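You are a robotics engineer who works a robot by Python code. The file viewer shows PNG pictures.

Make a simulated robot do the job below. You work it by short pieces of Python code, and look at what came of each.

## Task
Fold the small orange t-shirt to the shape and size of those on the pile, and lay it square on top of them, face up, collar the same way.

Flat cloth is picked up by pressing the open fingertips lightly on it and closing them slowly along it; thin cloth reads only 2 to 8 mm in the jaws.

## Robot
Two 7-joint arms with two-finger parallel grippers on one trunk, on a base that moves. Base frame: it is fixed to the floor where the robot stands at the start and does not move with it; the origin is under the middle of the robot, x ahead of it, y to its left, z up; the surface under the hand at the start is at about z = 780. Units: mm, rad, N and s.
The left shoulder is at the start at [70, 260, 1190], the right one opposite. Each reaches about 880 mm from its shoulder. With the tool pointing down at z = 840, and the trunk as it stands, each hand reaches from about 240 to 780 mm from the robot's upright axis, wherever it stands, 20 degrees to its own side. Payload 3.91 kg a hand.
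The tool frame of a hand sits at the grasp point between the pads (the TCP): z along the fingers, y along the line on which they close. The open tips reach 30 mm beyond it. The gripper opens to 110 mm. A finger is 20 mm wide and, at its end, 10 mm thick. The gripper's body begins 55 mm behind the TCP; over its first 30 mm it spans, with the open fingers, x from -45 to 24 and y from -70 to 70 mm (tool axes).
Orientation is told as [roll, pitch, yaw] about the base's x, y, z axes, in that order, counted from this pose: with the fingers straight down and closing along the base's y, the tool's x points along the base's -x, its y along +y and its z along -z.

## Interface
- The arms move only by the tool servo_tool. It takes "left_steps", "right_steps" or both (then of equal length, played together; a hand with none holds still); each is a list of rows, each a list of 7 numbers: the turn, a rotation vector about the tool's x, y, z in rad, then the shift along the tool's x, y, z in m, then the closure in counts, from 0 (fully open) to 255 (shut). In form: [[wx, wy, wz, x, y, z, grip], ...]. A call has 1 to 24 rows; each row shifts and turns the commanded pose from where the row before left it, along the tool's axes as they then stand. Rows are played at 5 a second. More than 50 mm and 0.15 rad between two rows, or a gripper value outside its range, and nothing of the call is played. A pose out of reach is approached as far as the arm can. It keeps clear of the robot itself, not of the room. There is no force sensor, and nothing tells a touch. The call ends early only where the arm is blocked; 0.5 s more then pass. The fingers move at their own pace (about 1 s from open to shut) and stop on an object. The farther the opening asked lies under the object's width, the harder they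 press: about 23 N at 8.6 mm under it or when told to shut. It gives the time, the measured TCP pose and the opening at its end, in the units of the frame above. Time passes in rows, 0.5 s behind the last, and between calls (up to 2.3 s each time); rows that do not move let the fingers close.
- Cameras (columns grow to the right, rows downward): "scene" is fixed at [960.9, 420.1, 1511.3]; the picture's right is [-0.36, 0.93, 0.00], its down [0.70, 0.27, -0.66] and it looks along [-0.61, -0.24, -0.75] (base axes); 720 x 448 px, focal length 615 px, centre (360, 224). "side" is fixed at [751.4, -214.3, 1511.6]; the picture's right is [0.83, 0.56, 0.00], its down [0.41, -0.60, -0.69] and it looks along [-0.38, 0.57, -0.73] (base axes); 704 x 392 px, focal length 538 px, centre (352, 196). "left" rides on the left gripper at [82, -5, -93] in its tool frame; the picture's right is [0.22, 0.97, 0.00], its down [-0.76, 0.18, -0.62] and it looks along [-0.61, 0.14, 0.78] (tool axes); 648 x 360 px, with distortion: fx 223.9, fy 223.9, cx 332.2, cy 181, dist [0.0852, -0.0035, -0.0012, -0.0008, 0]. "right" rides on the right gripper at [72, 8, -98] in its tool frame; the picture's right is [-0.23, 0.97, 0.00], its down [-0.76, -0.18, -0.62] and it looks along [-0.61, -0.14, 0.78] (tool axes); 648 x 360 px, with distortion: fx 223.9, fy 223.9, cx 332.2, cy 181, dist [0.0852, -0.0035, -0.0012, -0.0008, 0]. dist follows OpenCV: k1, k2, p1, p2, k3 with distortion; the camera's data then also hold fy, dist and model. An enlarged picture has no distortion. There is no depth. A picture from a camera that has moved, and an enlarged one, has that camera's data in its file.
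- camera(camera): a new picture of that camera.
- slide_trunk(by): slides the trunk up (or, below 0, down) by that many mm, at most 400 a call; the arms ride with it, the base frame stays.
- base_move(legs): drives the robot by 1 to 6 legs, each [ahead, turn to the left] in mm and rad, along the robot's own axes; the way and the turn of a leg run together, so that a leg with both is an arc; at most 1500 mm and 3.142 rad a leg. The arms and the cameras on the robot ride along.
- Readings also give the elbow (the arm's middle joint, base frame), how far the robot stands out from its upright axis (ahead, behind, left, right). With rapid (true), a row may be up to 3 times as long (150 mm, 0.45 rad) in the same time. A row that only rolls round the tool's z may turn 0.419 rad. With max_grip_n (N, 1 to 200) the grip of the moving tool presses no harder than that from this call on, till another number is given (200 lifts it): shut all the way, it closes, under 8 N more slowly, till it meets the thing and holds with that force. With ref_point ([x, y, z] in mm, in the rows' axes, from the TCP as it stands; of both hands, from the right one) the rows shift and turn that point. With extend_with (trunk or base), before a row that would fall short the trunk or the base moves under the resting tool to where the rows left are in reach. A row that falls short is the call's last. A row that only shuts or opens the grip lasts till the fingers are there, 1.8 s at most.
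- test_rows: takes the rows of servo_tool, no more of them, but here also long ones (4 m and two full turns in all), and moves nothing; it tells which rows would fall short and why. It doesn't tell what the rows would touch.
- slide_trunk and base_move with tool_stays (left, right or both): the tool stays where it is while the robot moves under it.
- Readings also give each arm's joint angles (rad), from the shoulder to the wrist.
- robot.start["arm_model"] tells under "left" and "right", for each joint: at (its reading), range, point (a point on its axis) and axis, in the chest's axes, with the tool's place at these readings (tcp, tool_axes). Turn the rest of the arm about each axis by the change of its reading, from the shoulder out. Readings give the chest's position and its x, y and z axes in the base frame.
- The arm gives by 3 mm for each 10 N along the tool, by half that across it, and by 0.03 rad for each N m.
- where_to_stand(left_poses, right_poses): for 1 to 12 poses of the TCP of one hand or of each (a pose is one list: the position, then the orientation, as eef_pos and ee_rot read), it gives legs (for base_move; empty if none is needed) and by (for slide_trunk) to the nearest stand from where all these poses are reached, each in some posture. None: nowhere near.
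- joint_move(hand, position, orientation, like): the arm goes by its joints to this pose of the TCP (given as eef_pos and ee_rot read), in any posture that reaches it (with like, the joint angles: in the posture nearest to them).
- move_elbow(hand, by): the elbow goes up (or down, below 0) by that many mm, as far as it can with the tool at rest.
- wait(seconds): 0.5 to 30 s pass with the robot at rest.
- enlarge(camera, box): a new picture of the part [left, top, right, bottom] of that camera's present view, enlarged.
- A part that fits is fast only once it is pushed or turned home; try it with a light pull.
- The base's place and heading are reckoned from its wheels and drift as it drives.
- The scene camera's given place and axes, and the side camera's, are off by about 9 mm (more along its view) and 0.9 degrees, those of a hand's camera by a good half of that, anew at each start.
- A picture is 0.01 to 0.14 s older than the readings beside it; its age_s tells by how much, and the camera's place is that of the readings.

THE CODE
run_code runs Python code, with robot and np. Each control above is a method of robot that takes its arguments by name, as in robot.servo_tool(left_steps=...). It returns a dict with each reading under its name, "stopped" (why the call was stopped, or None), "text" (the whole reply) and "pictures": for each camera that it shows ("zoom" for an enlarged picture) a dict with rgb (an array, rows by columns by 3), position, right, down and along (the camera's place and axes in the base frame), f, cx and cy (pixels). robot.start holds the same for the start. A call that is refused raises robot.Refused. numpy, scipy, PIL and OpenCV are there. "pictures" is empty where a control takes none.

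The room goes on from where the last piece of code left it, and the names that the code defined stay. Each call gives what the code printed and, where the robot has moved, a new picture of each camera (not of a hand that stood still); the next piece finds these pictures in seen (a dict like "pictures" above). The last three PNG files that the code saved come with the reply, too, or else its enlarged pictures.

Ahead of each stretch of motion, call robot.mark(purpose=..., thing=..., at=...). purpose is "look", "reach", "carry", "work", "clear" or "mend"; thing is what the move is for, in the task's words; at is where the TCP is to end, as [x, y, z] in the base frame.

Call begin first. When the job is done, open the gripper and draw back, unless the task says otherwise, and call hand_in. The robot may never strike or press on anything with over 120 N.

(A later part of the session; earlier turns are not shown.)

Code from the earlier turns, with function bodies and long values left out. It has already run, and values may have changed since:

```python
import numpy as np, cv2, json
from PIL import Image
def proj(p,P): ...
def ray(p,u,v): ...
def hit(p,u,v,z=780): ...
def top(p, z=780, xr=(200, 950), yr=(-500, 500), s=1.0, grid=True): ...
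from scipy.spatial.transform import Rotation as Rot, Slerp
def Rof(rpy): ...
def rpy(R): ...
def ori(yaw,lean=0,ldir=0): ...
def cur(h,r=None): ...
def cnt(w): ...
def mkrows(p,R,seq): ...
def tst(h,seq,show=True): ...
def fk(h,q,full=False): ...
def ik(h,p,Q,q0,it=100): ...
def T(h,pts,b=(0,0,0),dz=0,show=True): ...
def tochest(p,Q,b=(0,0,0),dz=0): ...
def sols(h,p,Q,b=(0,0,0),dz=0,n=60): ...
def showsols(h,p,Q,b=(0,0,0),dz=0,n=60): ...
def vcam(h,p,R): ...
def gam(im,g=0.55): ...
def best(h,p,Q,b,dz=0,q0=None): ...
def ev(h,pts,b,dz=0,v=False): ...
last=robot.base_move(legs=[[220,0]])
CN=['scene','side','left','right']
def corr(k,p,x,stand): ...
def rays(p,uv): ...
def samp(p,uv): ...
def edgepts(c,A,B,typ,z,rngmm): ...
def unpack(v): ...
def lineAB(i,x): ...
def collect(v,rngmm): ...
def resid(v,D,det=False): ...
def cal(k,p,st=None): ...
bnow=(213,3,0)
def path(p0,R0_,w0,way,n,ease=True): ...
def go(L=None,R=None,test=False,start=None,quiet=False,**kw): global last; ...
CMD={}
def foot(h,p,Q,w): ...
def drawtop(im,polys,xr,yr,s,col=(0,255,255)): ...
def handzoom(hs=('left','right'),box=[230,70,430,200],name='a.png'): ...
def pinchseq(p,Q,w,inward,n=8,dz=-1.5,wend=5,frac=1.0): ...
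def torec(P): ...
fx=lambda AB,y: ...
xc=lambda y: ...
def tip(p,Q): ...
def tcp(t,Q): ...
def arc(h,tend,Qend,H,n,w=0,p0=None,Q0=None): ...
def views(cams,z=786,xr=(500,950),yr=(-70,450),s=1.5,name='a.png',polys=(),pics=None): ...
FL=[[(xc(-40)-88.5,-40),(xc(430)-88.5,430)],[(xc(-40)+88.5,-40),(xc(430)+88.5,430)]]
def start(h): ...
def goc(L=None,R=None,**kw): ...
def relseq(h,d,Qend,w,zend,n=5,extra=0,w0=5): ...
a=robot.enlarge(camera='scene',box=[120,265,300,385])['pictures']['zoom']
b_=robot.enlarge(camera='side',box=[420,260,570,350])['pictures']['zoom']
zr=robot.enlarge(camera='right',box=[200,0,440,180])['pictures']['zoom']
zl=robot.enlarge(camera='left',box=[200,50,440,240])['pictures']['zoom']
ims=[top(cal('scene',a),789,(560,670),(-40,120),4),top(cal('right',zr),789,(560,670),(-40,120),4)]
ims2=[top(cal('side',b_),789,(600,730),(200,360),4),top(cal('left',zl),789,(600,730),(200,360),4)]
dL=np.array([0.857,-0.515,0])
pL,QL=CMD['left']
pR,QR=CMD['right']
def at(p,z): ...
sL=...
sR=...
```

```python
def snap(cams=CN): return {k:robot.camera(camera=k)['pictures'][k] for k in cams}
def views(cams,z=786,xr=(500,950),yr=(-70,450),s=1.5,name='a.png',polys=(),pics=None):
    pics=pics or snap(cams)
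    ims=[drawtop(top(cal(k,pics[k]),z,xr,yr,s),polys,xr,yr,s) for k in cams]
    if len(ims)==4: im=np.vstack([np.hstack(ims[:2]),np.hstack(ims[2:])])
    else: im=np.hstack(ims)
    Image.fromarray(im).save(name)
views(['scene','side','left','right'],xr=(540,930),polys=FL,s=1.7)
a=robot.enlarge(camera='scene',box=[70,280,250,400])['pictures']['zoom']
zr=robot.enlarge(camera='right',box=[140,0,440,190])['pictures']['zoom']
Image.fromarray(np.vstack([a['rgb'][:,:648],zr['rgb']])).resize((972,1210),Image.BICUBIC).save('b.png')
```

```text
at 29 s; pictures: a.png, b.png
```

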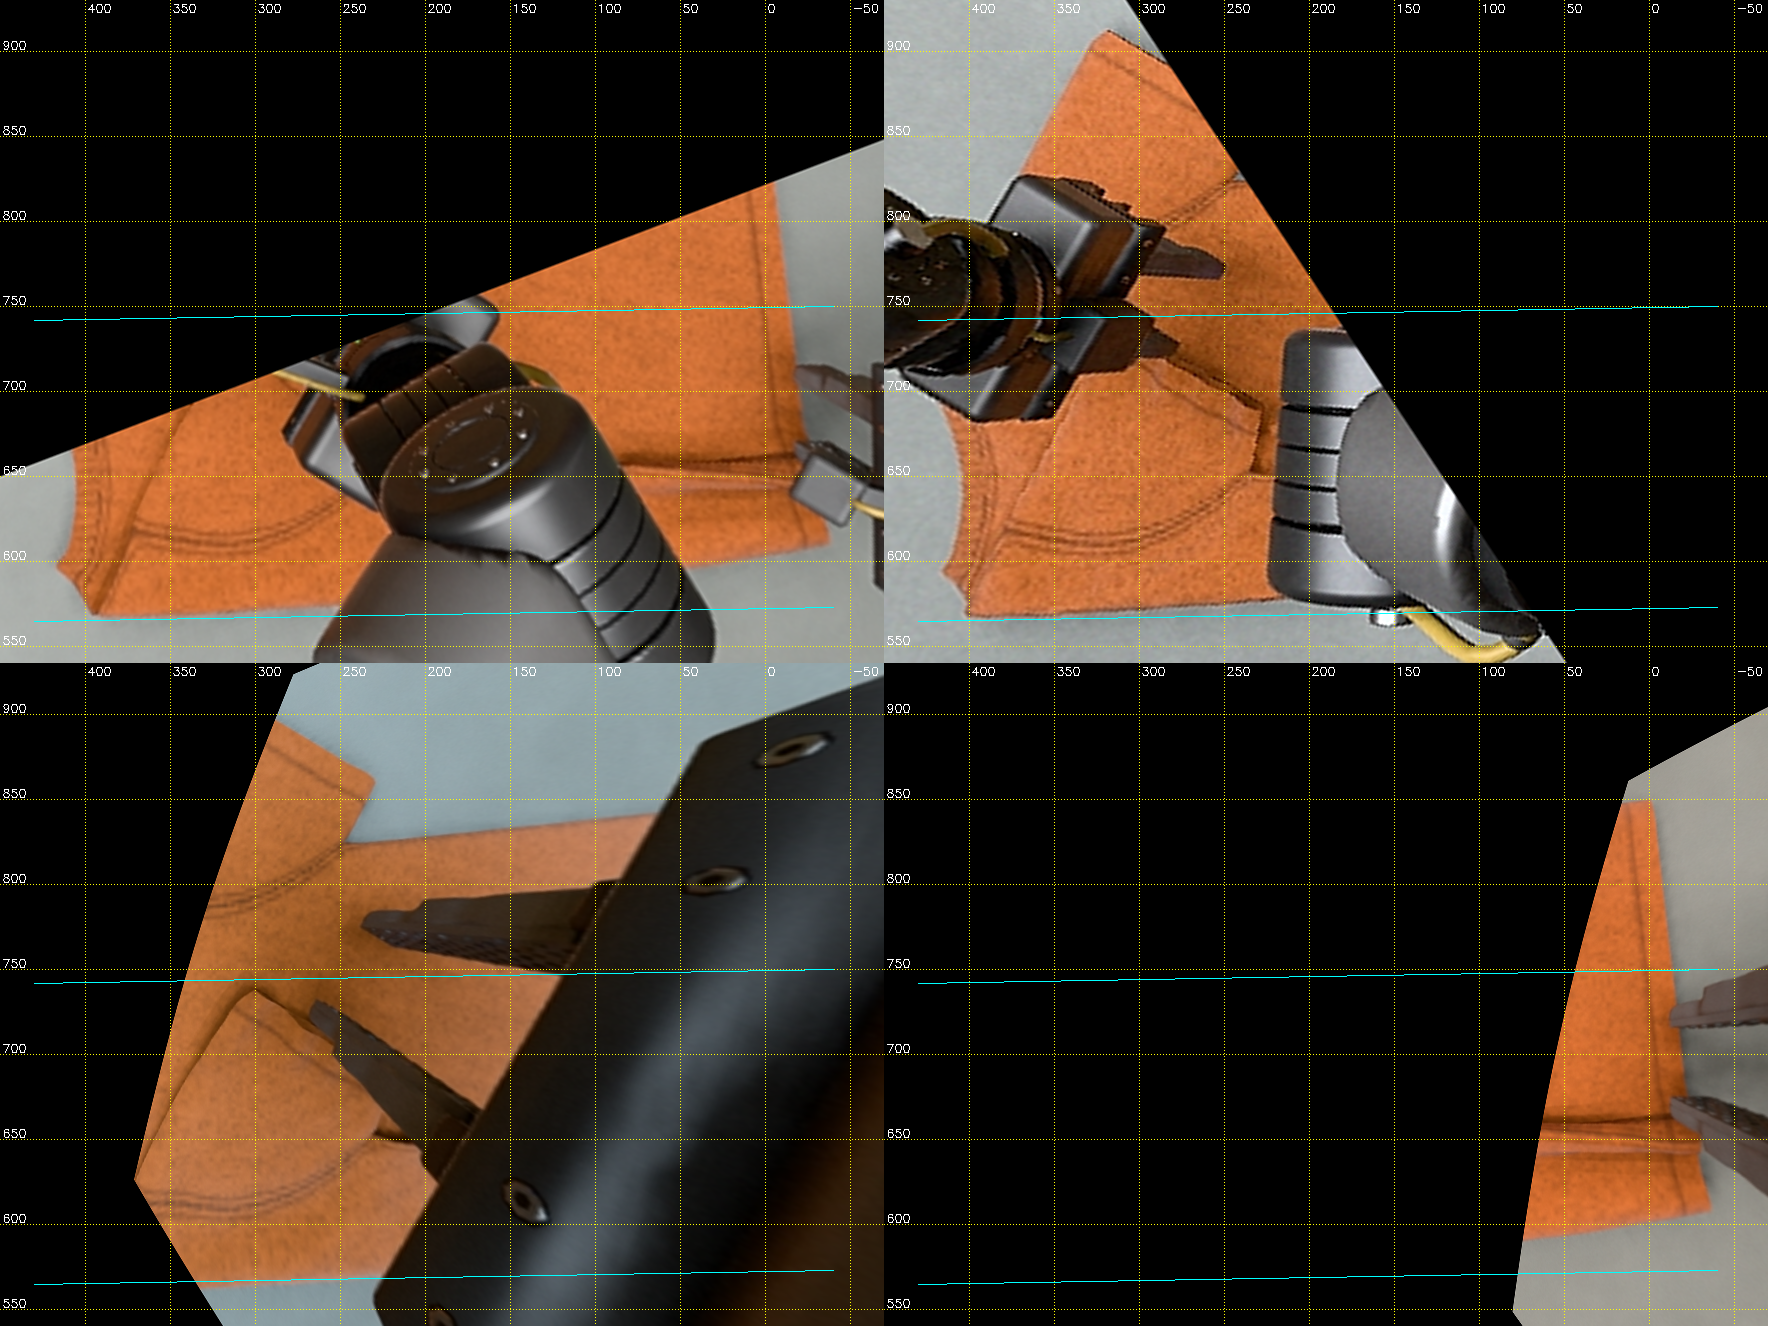

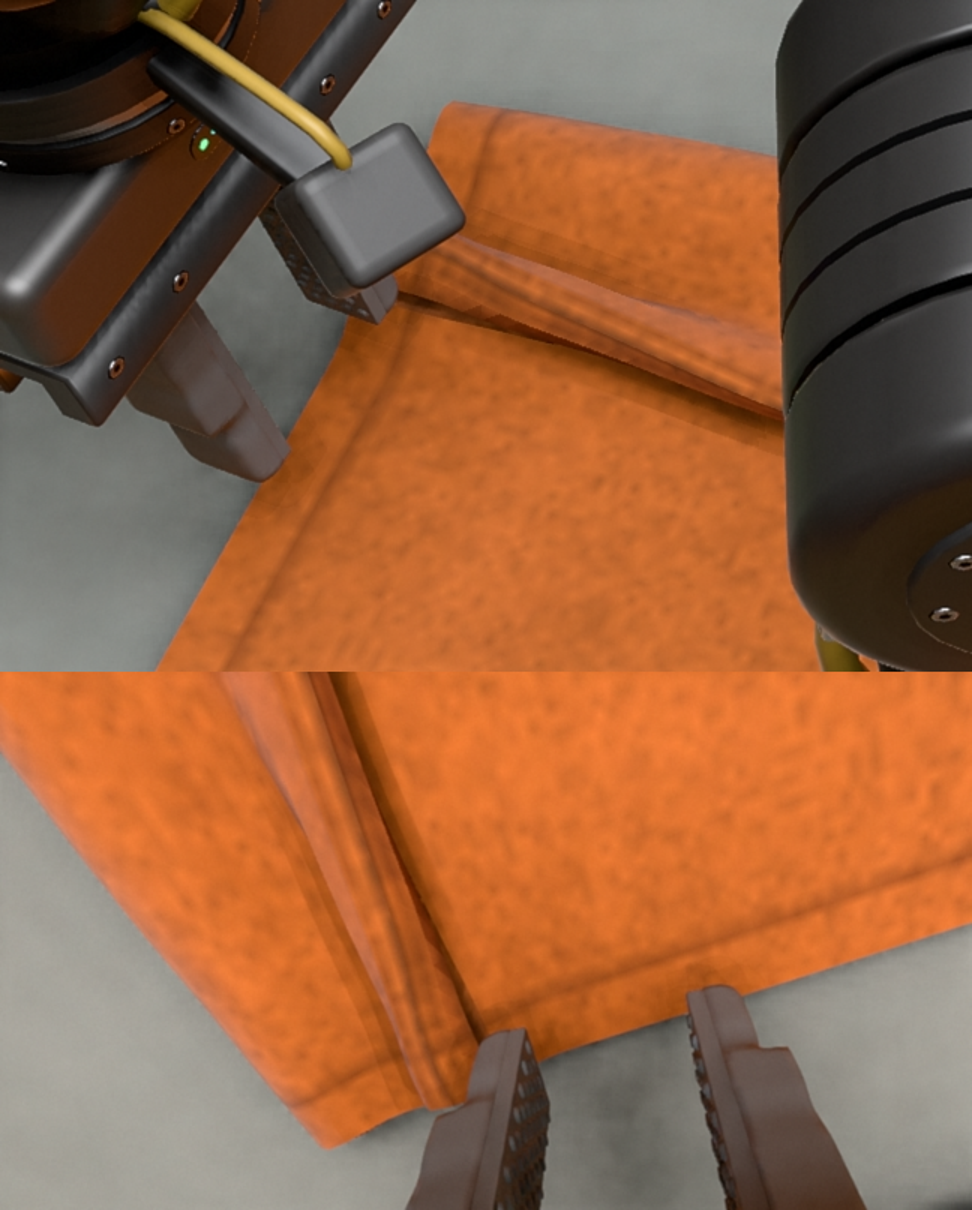

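```python
tL=[([864,287,835],ori(-120)),([864,287,809],ori(-120)),([750,290,900],ori(-90,15,180)),([660,285,825],ori(-56,35,214))]
tR=[([831,9,835],ori(-83)),([831,9,809],ori(-83)),([770,0,820],ori(-83,35,187))]
for dz in (0,-60):
    T('left',tL,(213,3.2,-0.1),dz);T('right',tR,(213,3.2,-0.1),dz)
    print(ev('left',tL,bnow,80+dz),ev('right',tR,bnow,80+dz))
```

```text
left every row is in reach
right every row is in reach
[0.42, 0.44, 0.48, 0.13] [0.02, 0.13, 0.49]
left every row is in reach
right every row is in reach
[0.4, 0.41, 0.43, 0.09] [0.1, 0.07, 0.41]
at 29 s; pictures: scene, side
```

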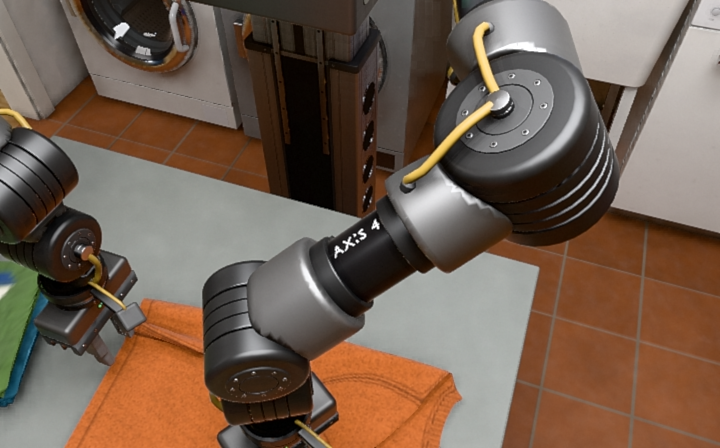

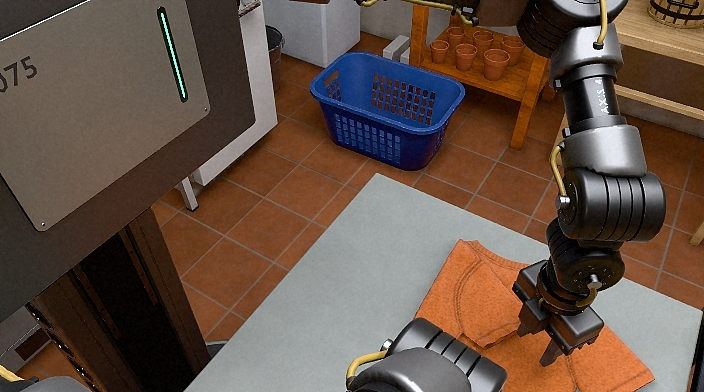

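```python
sL=path(*CMD['left'],40,[(0.6,[825,276,842],ori(-120),36),(1,[864,287,828],ori(-120),36)],7)
sR=path(*CMD['right'],32,[(0.6,[785,2,840],ori(-85),28),(1,[831,9,828],ori(-83),28)],7)
robot.mark(purpose='reach',thing='far sleeve and far hem corner of the orange t-shirt',at=[864,287,828])
goc(sL,sR)
def footview(spec,z=782.5,name='a.png',box=[200,40,460,200]):
    ims=[]
    for h,xr,yr in spec:
        c=cal(h,robot.enlarge(camera=h,box=box)['pictures']['zoom'])
        ims.append(drawtop(top(c,z,xr,yr,4),foot(h,*cur(h),last[h+'_gripper_width']),xr,yr,4))
    Image.fromarray(np.hstack(ims)).save(name)
footview((('left',(790,930),(210,350)),('right',(750,890),(-50,90))))
views(['scene','side','left','right'],xr=(540,930),polys=FL,s=1.7,name='b.png')
```

```text
t 30.9 stopped None
left at [864.  286.7 826.1] err [ 0.  -0.3 -1.9] [-0.001  0.004 -0.004] w 36.1 q [1.438, 0.244, -2.229, 0.778, -0.963, 0.372, 0.169] chest z 1269.9
right at [830.7   9.8 828.8] err [-0.3  0.8  0.8] [-0.004 -0.003  0.007] w 27.9 q [1.356, -0.407, -2.515, 0.414, -0.932, 0.639, -2.136] chest z 1269.9
at 31 s; pictures: scene, right, left, side, a.png, b.png
```

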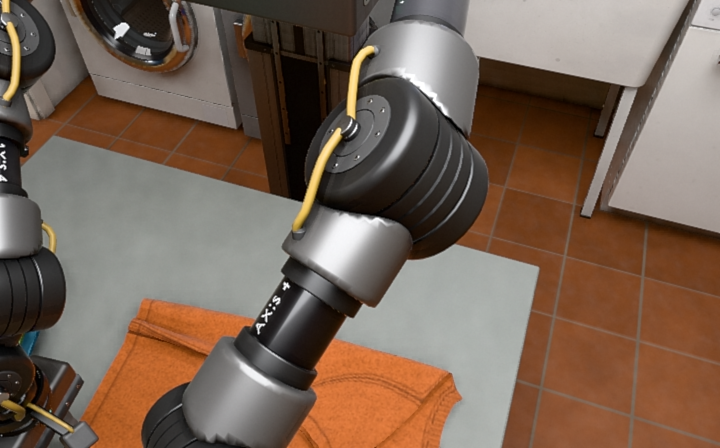

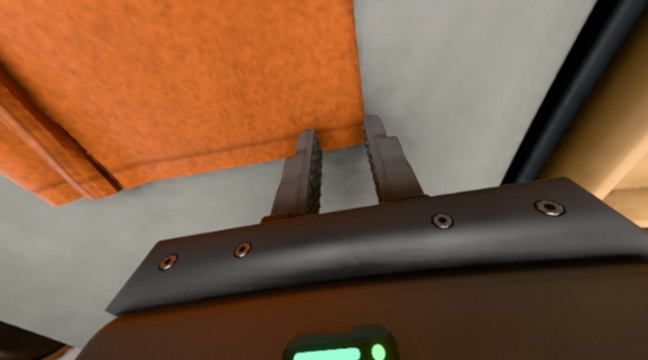

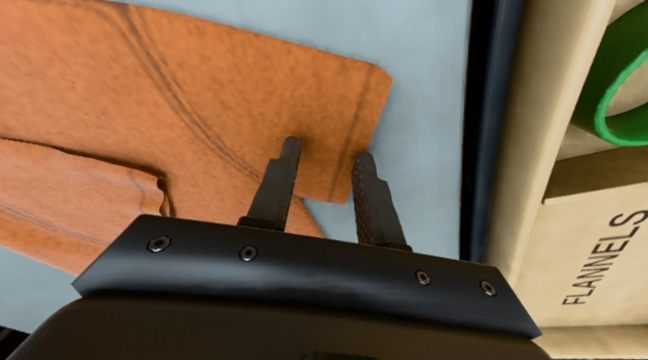

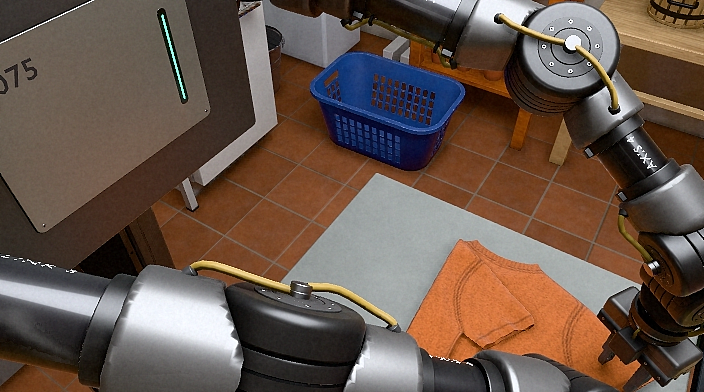

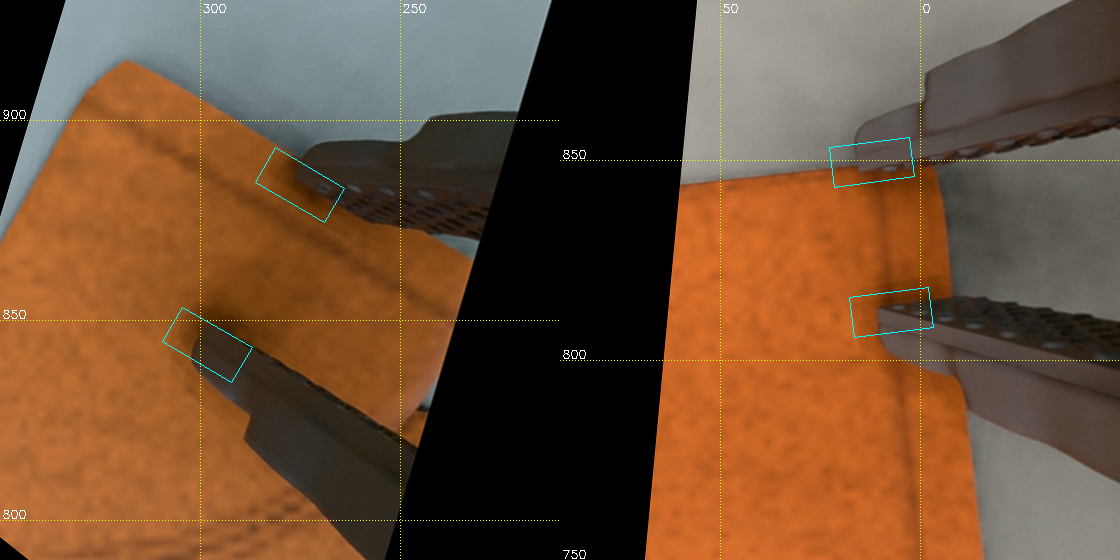

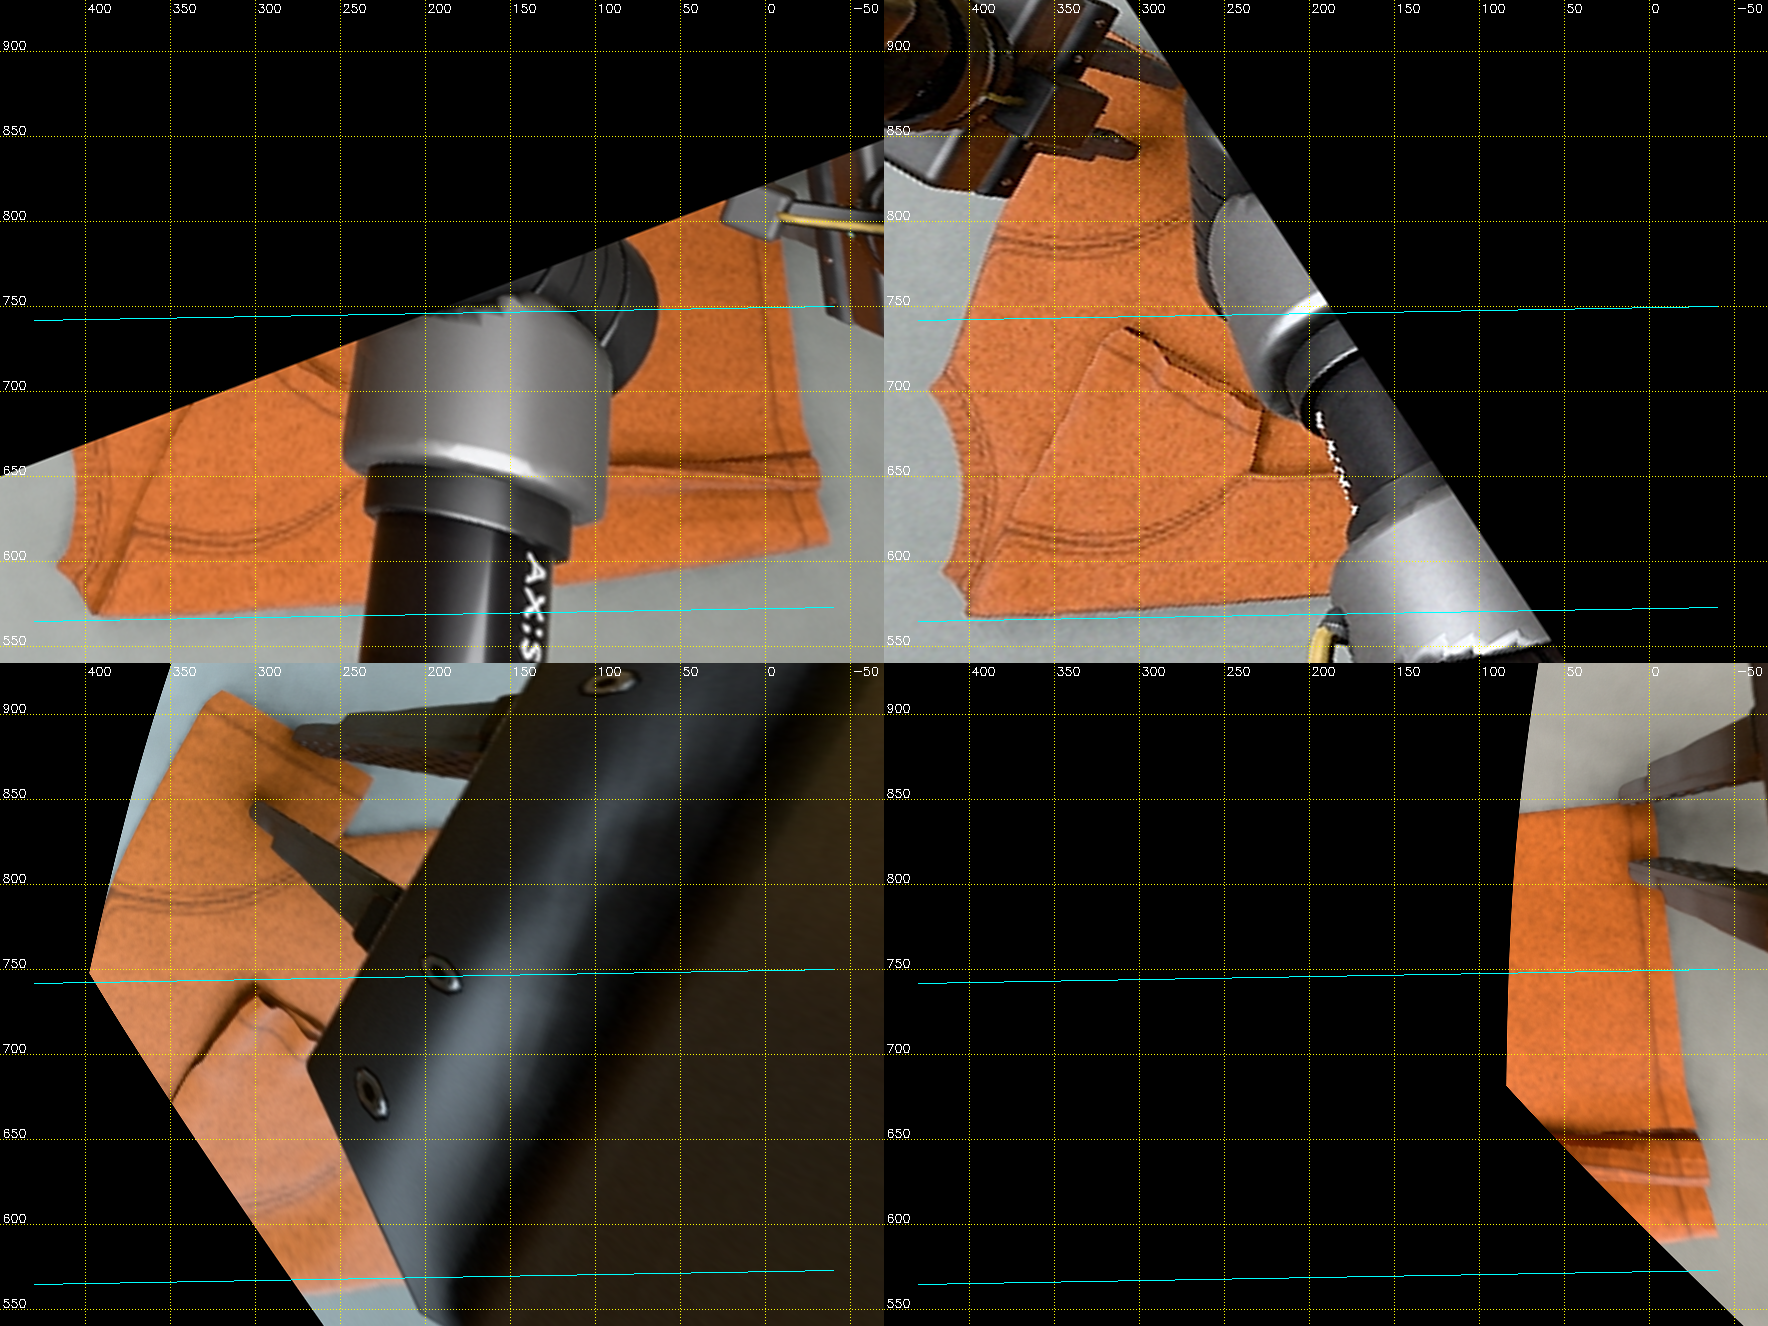

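```python
sL=path(*CMD['left'],36,[(1,[863.5,287.5,811],ori(-120),36)],3)
sR=path(*CMD['right'],28,[(1,[829.5,6,809],ori(-83),28)],3)
robot.mark(purpose='reach',thing='far sleeve and far hem corner of the orange t-shirt',at=[863.5,287.5,811])
goc(sL,sR)
if max(last['left_eef_pos'][2],last['right_eef_pos'][2])<813.5:
    sL=pinchseq(*CMD['left'],36,[-0.866,0.5,0],n=6,dz=-1);sR=pinchseq(*CMD['right'],28,[-0.993,-0.12,0],n=6,dz=-1)
    robot.mark(purpose='work',thing='pinch the far sleeve and hem corner of the orange t-shirt',at=sL[-1][0].round().tolist())
    goc(sL,sR)
handzoom()
```

```text
t 31.9 stopped None
left at [863.8 287.2 812.1] err [ 0.3 -0.3  1.1] [-0.002  0.003 -0.004] w 36.1 q [1.403, 0.225, -2.241, 0.721, -0.942, 0.389, 0.155] chest z 1270.1
right at [828.9   6.  812.3] err [-0.6  0.   3.3] [-0.003 -0.005  0.006] w 27.7 q [1.312, -0.414, -2.58, 0.372, -0.881, 0.672, -2.108] chest z 1270.1
t 33.6 stopped None
left at [850.9 295.  812.1] err [ 0.8 -0.2  2.1] [-0.002  0.003 -0.004] w 3.8 q [1.419, 0.29, -2.204, 0.841, -0.944, 0.314, 0.176] chest z 1269.9
right at [818.9   5.4 812.3] err [0.8 0.8 4.3] [ 0.003 -0.005  0.006] w 1.9 q [1.344, -0.363, -2.41, 0.489, -0.953, 0.517, -2.159] chest z 1269.9
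at 34 s; pictures: scene, right, left, side, a.png
```

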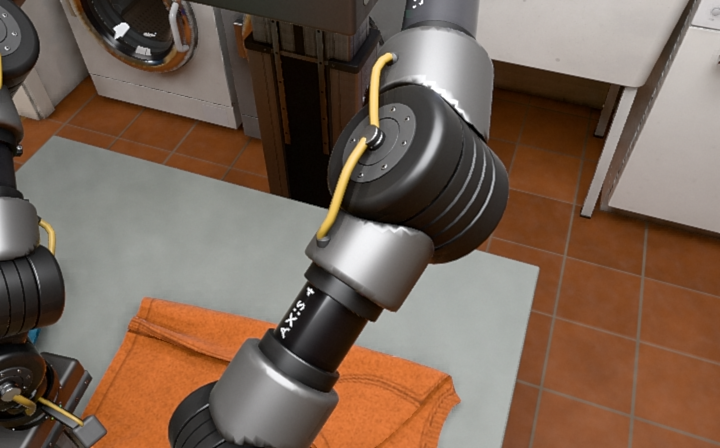

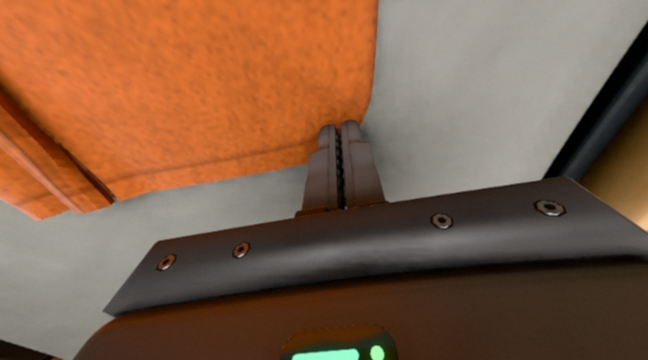

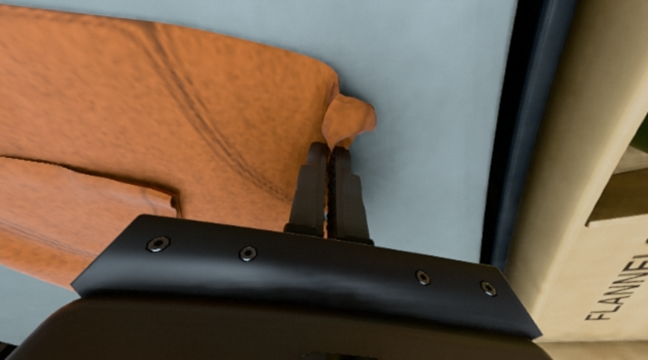

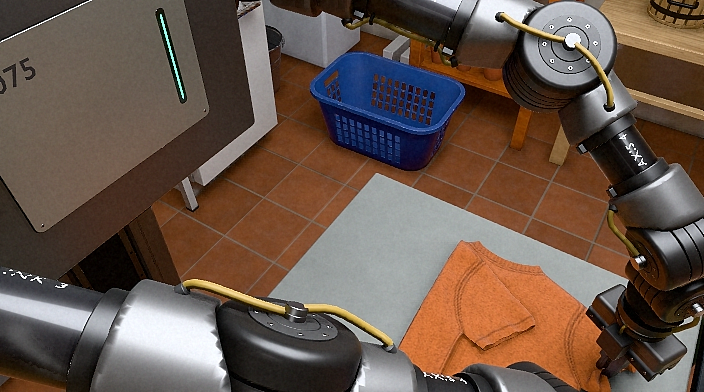

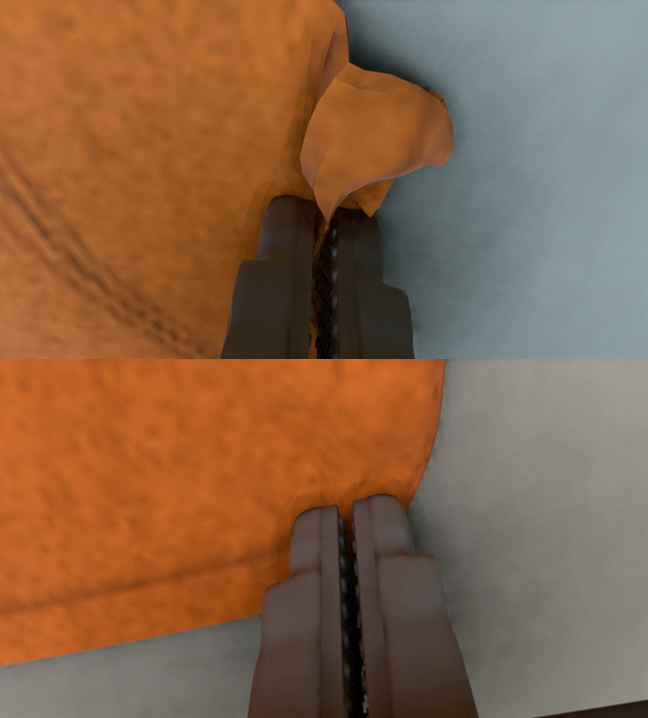

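```python
z=robot.enlarge(camera='right',box=[285,95,393,175])['pictures']['zoom']
Image.fromarray(gam(z['rgb'],0.7)).resize((1296,718),Image.BICUBIC).save('a.png')
footview((('left',(790,930),(210,350)),('right',(750,890),(-50,90))),name='b.png')
views(['scene','side'],xr=(540,930),polys=FL,s=1.7,name='c.png')
```

```text
at 34 s; pictures: a.png, b.png, c.png
```

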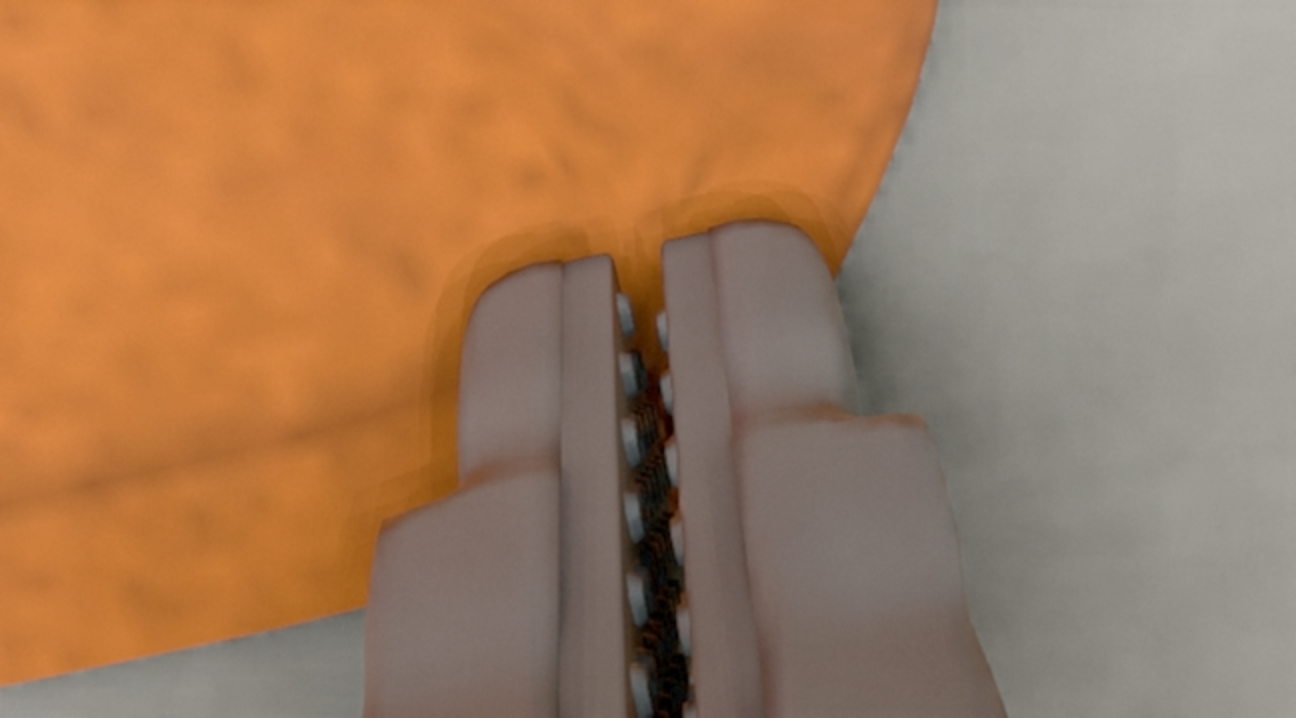

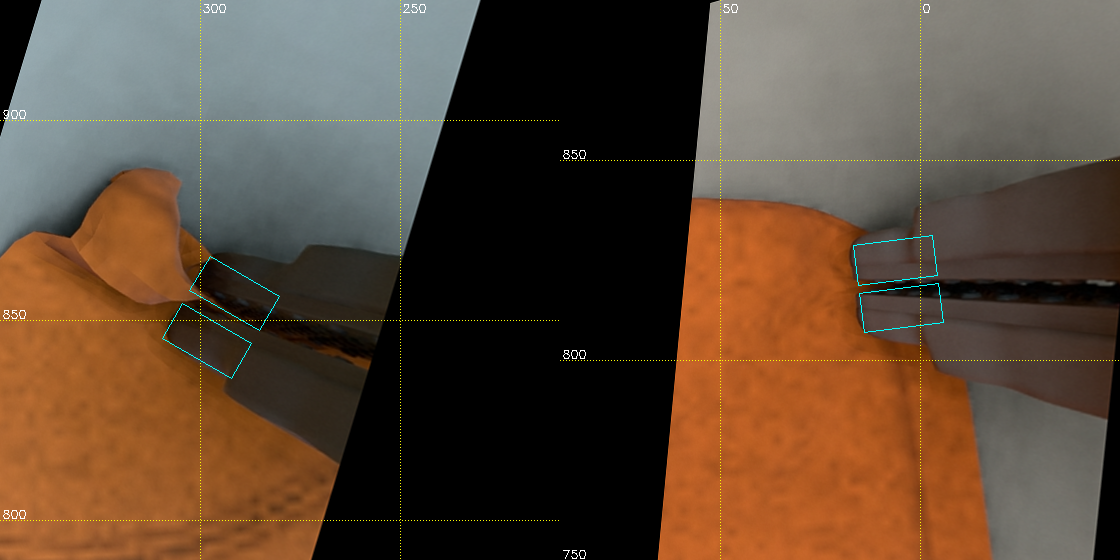

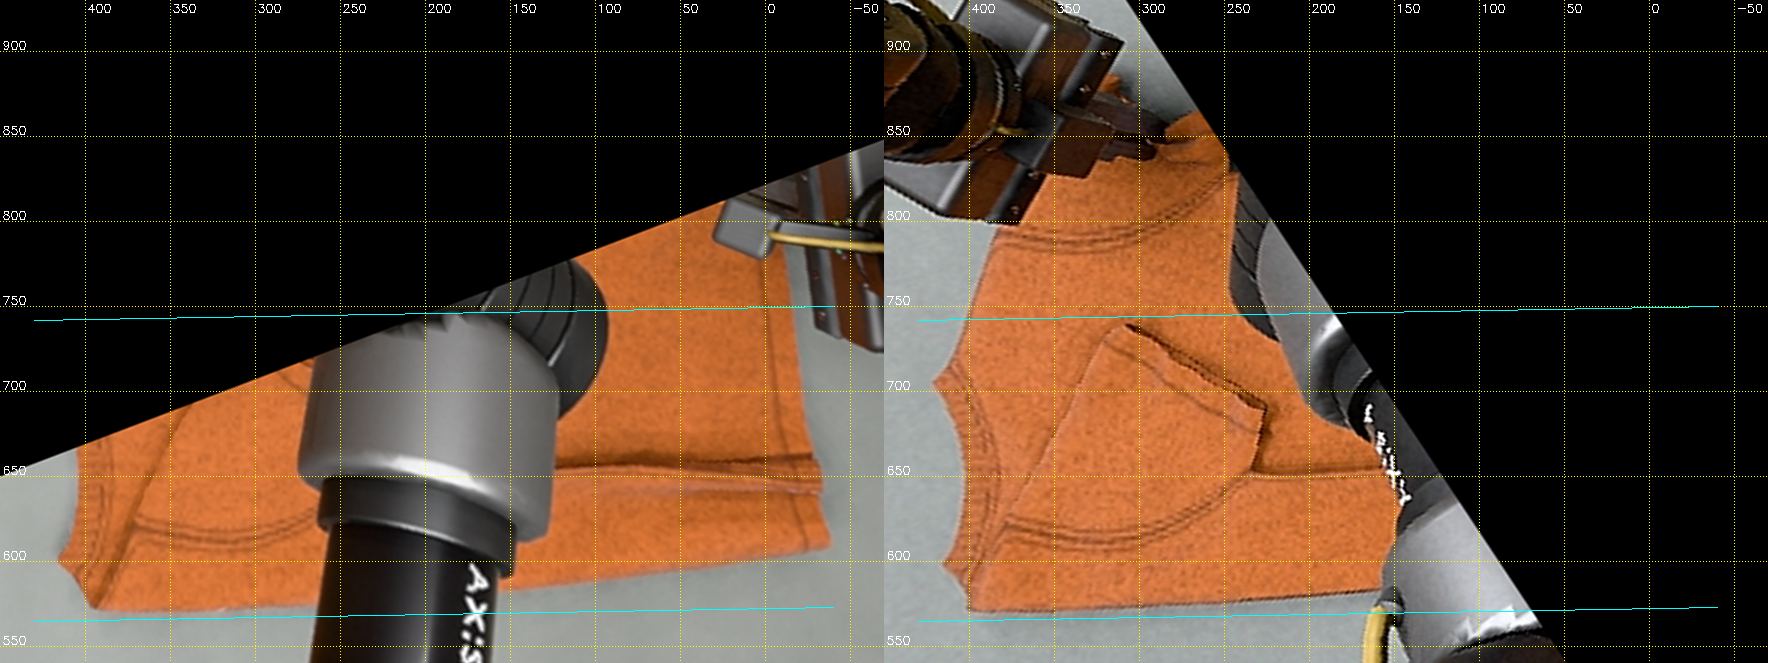

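```python
eL=[661,281,797];eR=[744,-4,795]
aL=arc('left',eL,ori(-51,35,219),70,16,p0=CMD['left'][0],Q0=CMD['left'][1])
aR=arc('right',eR,ori(-83,40,187),27,16,p0=CMD['right'][0],Q0=CMD['right'][1])
r=goc(aL,aR,test=True)
print([tip(*a[:2]).round() for a in aR[:6]])
if 'every row' in r['text']:
    robot.mark(purpose='work',thing='fold the far side of the orange t-shirt',at=aL[-1][0].round().tolist())
    goc(aL[:4],aR[:4]);handzoom()
```

```text
left rows 16 max step 20.8 0.1
right rows 16 max step 9.3 0.052
every row is in reach
[array([817.,   4., 782.]), array([815.,   4., 786.]), array([812.,   4., 792.]), array([807.,   3., 797.]), array([802.,   3., 802.]), array([796.,   2., 807.])]
t 35.0 stopped None
left at [819.9 292.5 854.1] err [ 1.1  0.1 -1.4] [-0.003  0.006 -0.002] w 3.8 q [1.499, 0.503, -2.042, 1.333, -0.998, -0.063, 0.585] chest z 1269.8
right at [804.    2.8 827.4] err [ 1.  -0.   0.6] [-0.003 -0.     0.004] w 1.9 q [1.431, -0.162, -2.128, 0.983, -0.981, 0.031, -2.037] chest z 1269.8
at 35 s; pictures: scene, right, left, side, a.png
```

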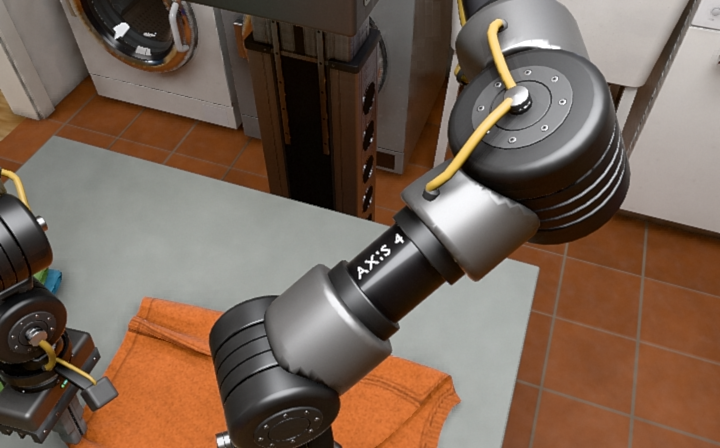

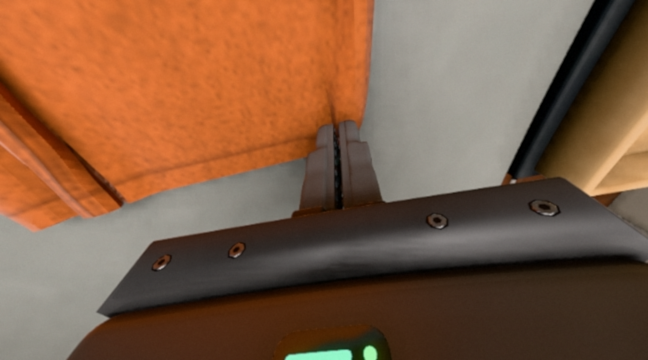

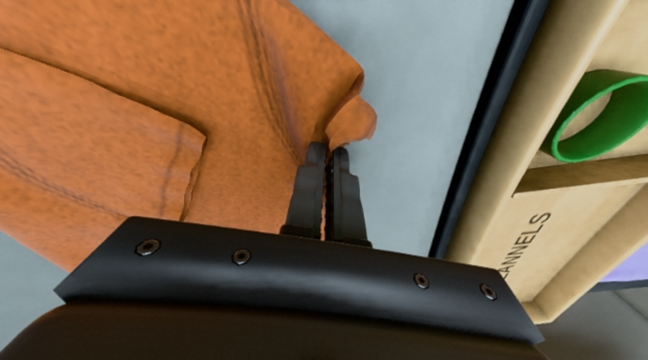

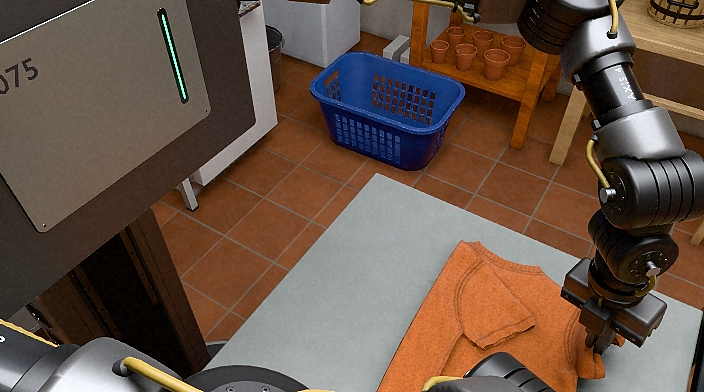

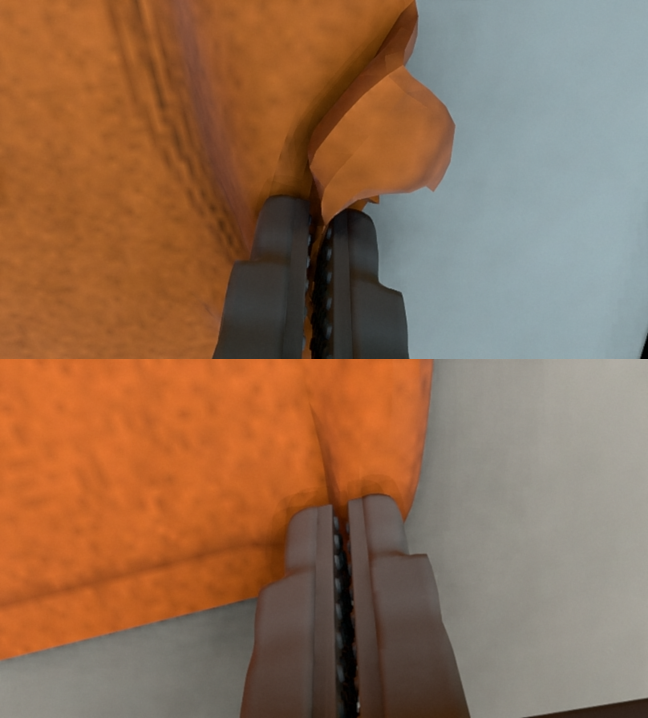

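```python
robot.mark(purpose='work',thing='fold the far side of the orange t-shirt',at=aL[-1][0].round().tolist())
goc(aL[4:],aR[4:])
FL2=[[(609,-37),(578,230),(570,400)],[(778,-13),(755,230),(745,410)]]
views(['scene','side','left','right'],xr=(540,850),polys=FL2,s=1.7,name='a.png');handzoom(name='b.png',box=[190,20,470,200])
```

```text
t 38.0 stopped None
left at [648.1 270.5 821.5] err [ 0.5  0.3 -0.1] [ 0.001  0.01  -0.004] w 3.6 q [1.447, 0.162, -2.457, 2.019, -1.395, -0.792, 2.78] chest z 1268.9
right at [725.2  -6.8 818.1] err [ 0.3 -0.4  0.1] [ 0.002 -0.003  0.006] w 1.9 q [1.363, -0.065, -2.203, 1.642, -0.96, -0.949, -1.58] chest z 1268.9
at 38 s; pictures: scene, right, left, side, a.png, b.png
```

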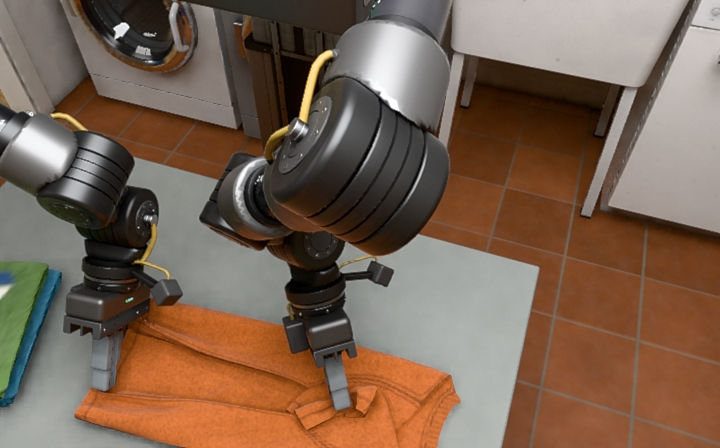

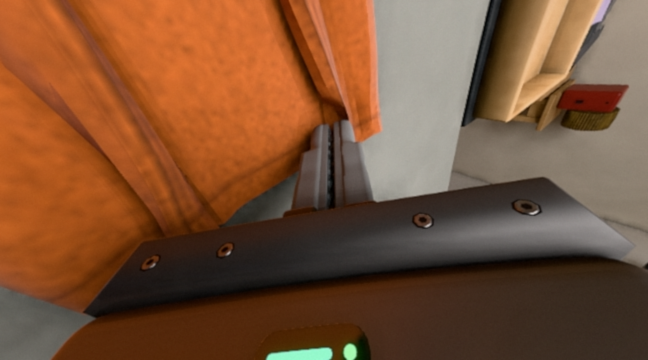

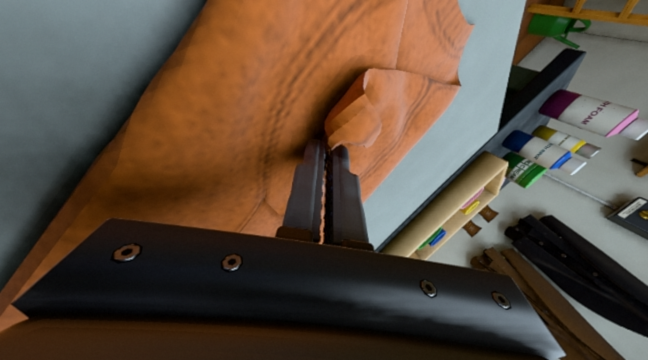

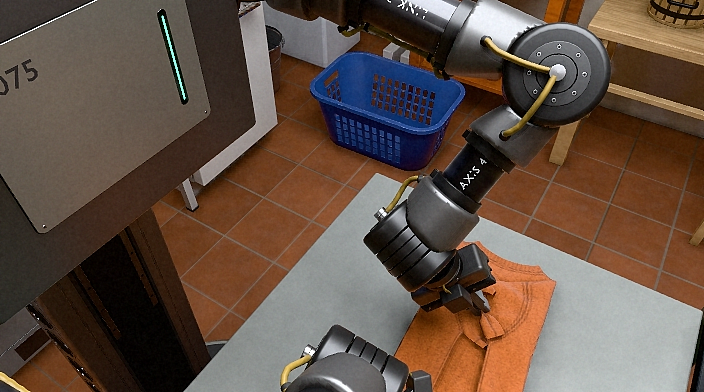

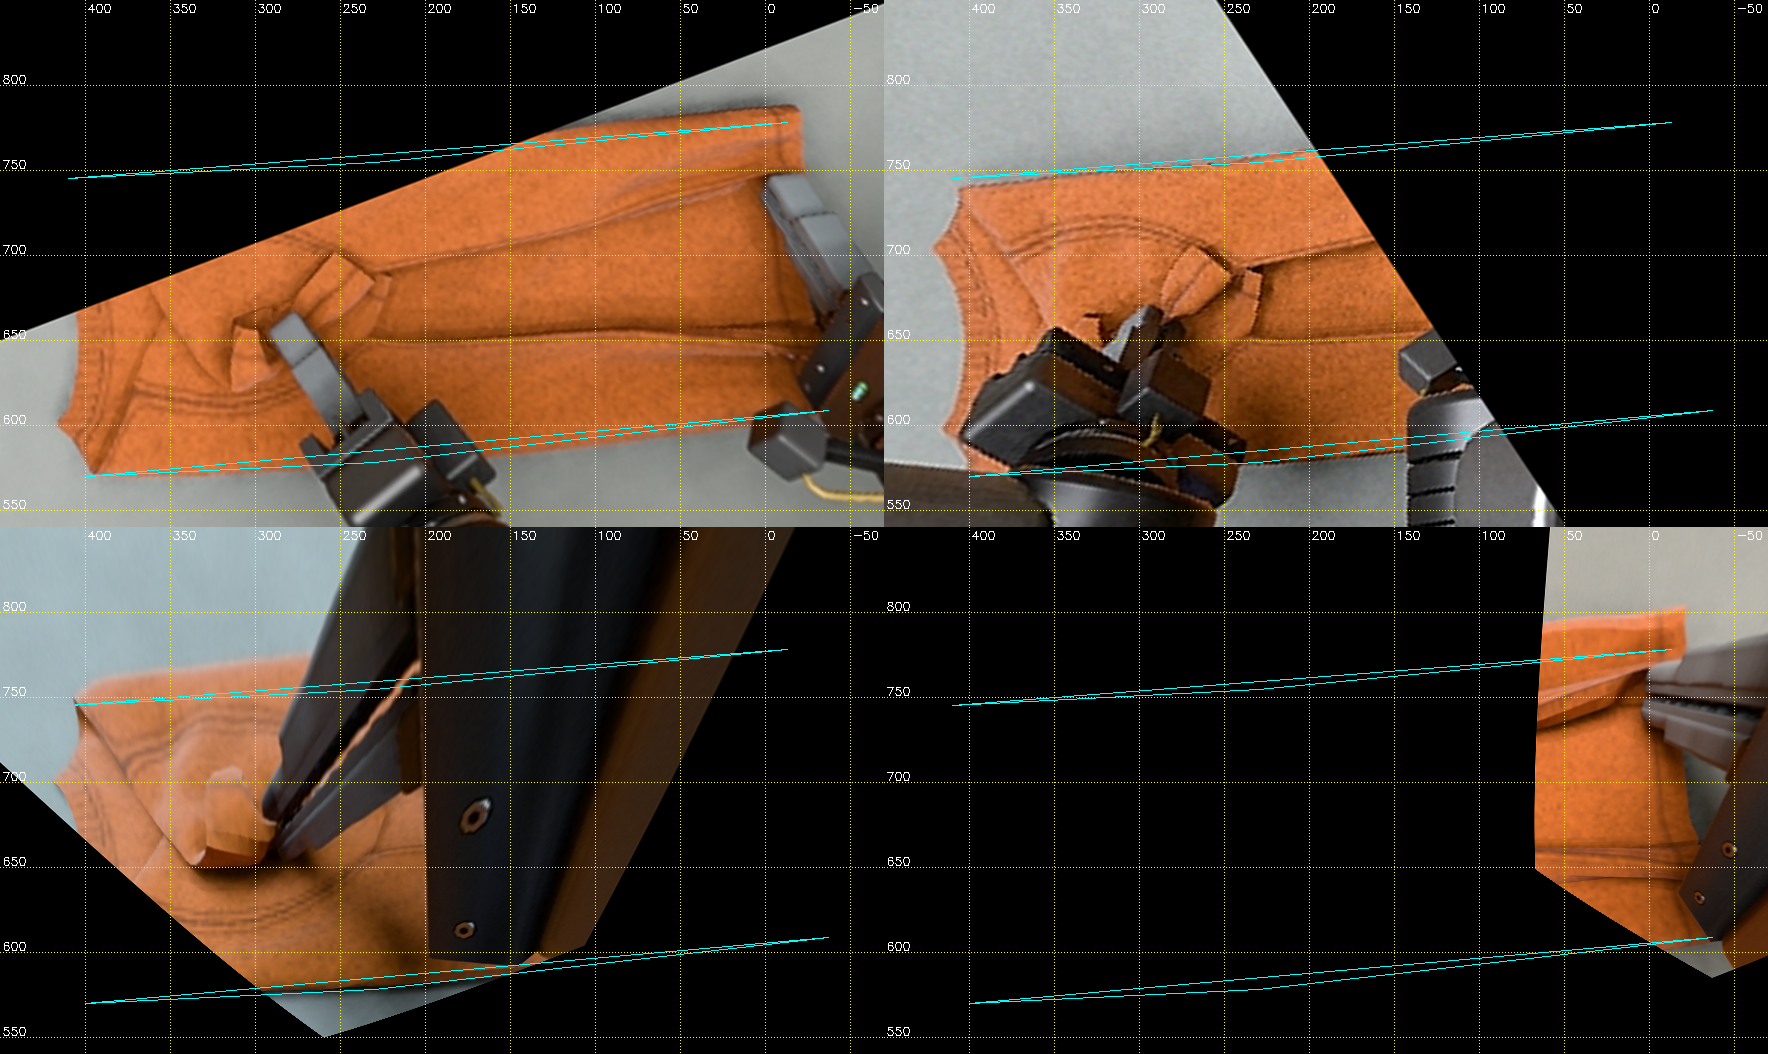

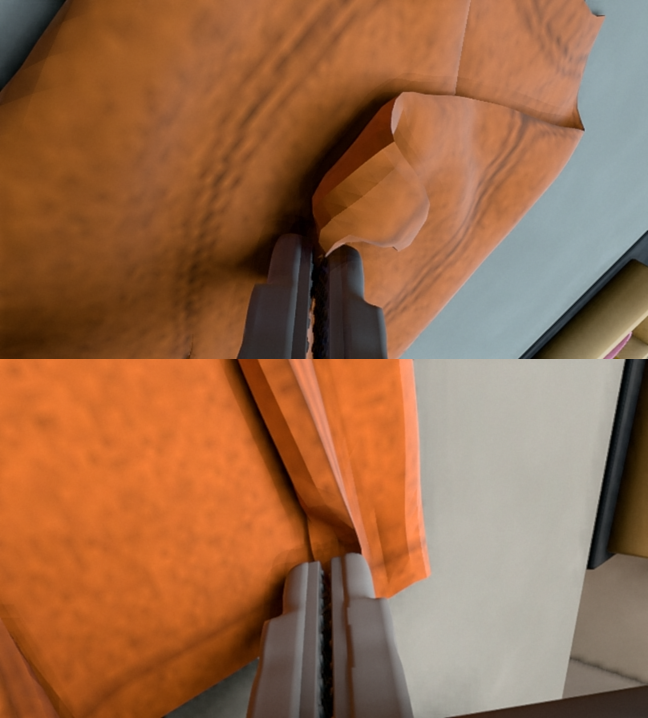

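```python
a=robot.enlarge(camera='scene',box=[55,345,215,445])['pictures']['zoom']
b_=robot.enlarge(camera='scene',box=[270,355,420,448])['pictures']['zoom']
z=robot.enlarge(camera='right',box=[270,60,420,170])['pictures']['zoom']
Image.fromarray(np.vstack([a['rgb'],b_['rgb']])).resize((1080,1344),Image.BICUBIC).save('a.png')
Image.fromarray(gam(z['rgb'],0.8)).resize((1296,718),Image.BICUBIC).save('b.png')
print(tip(*cur('right')),tip(*cur('left')))
```

```text
[744.3858306   -4.28845678 795.17411823] [661.27442581 281.30573518 796.8084915 ]
at 38 s; pictures: a.png, b.png
```

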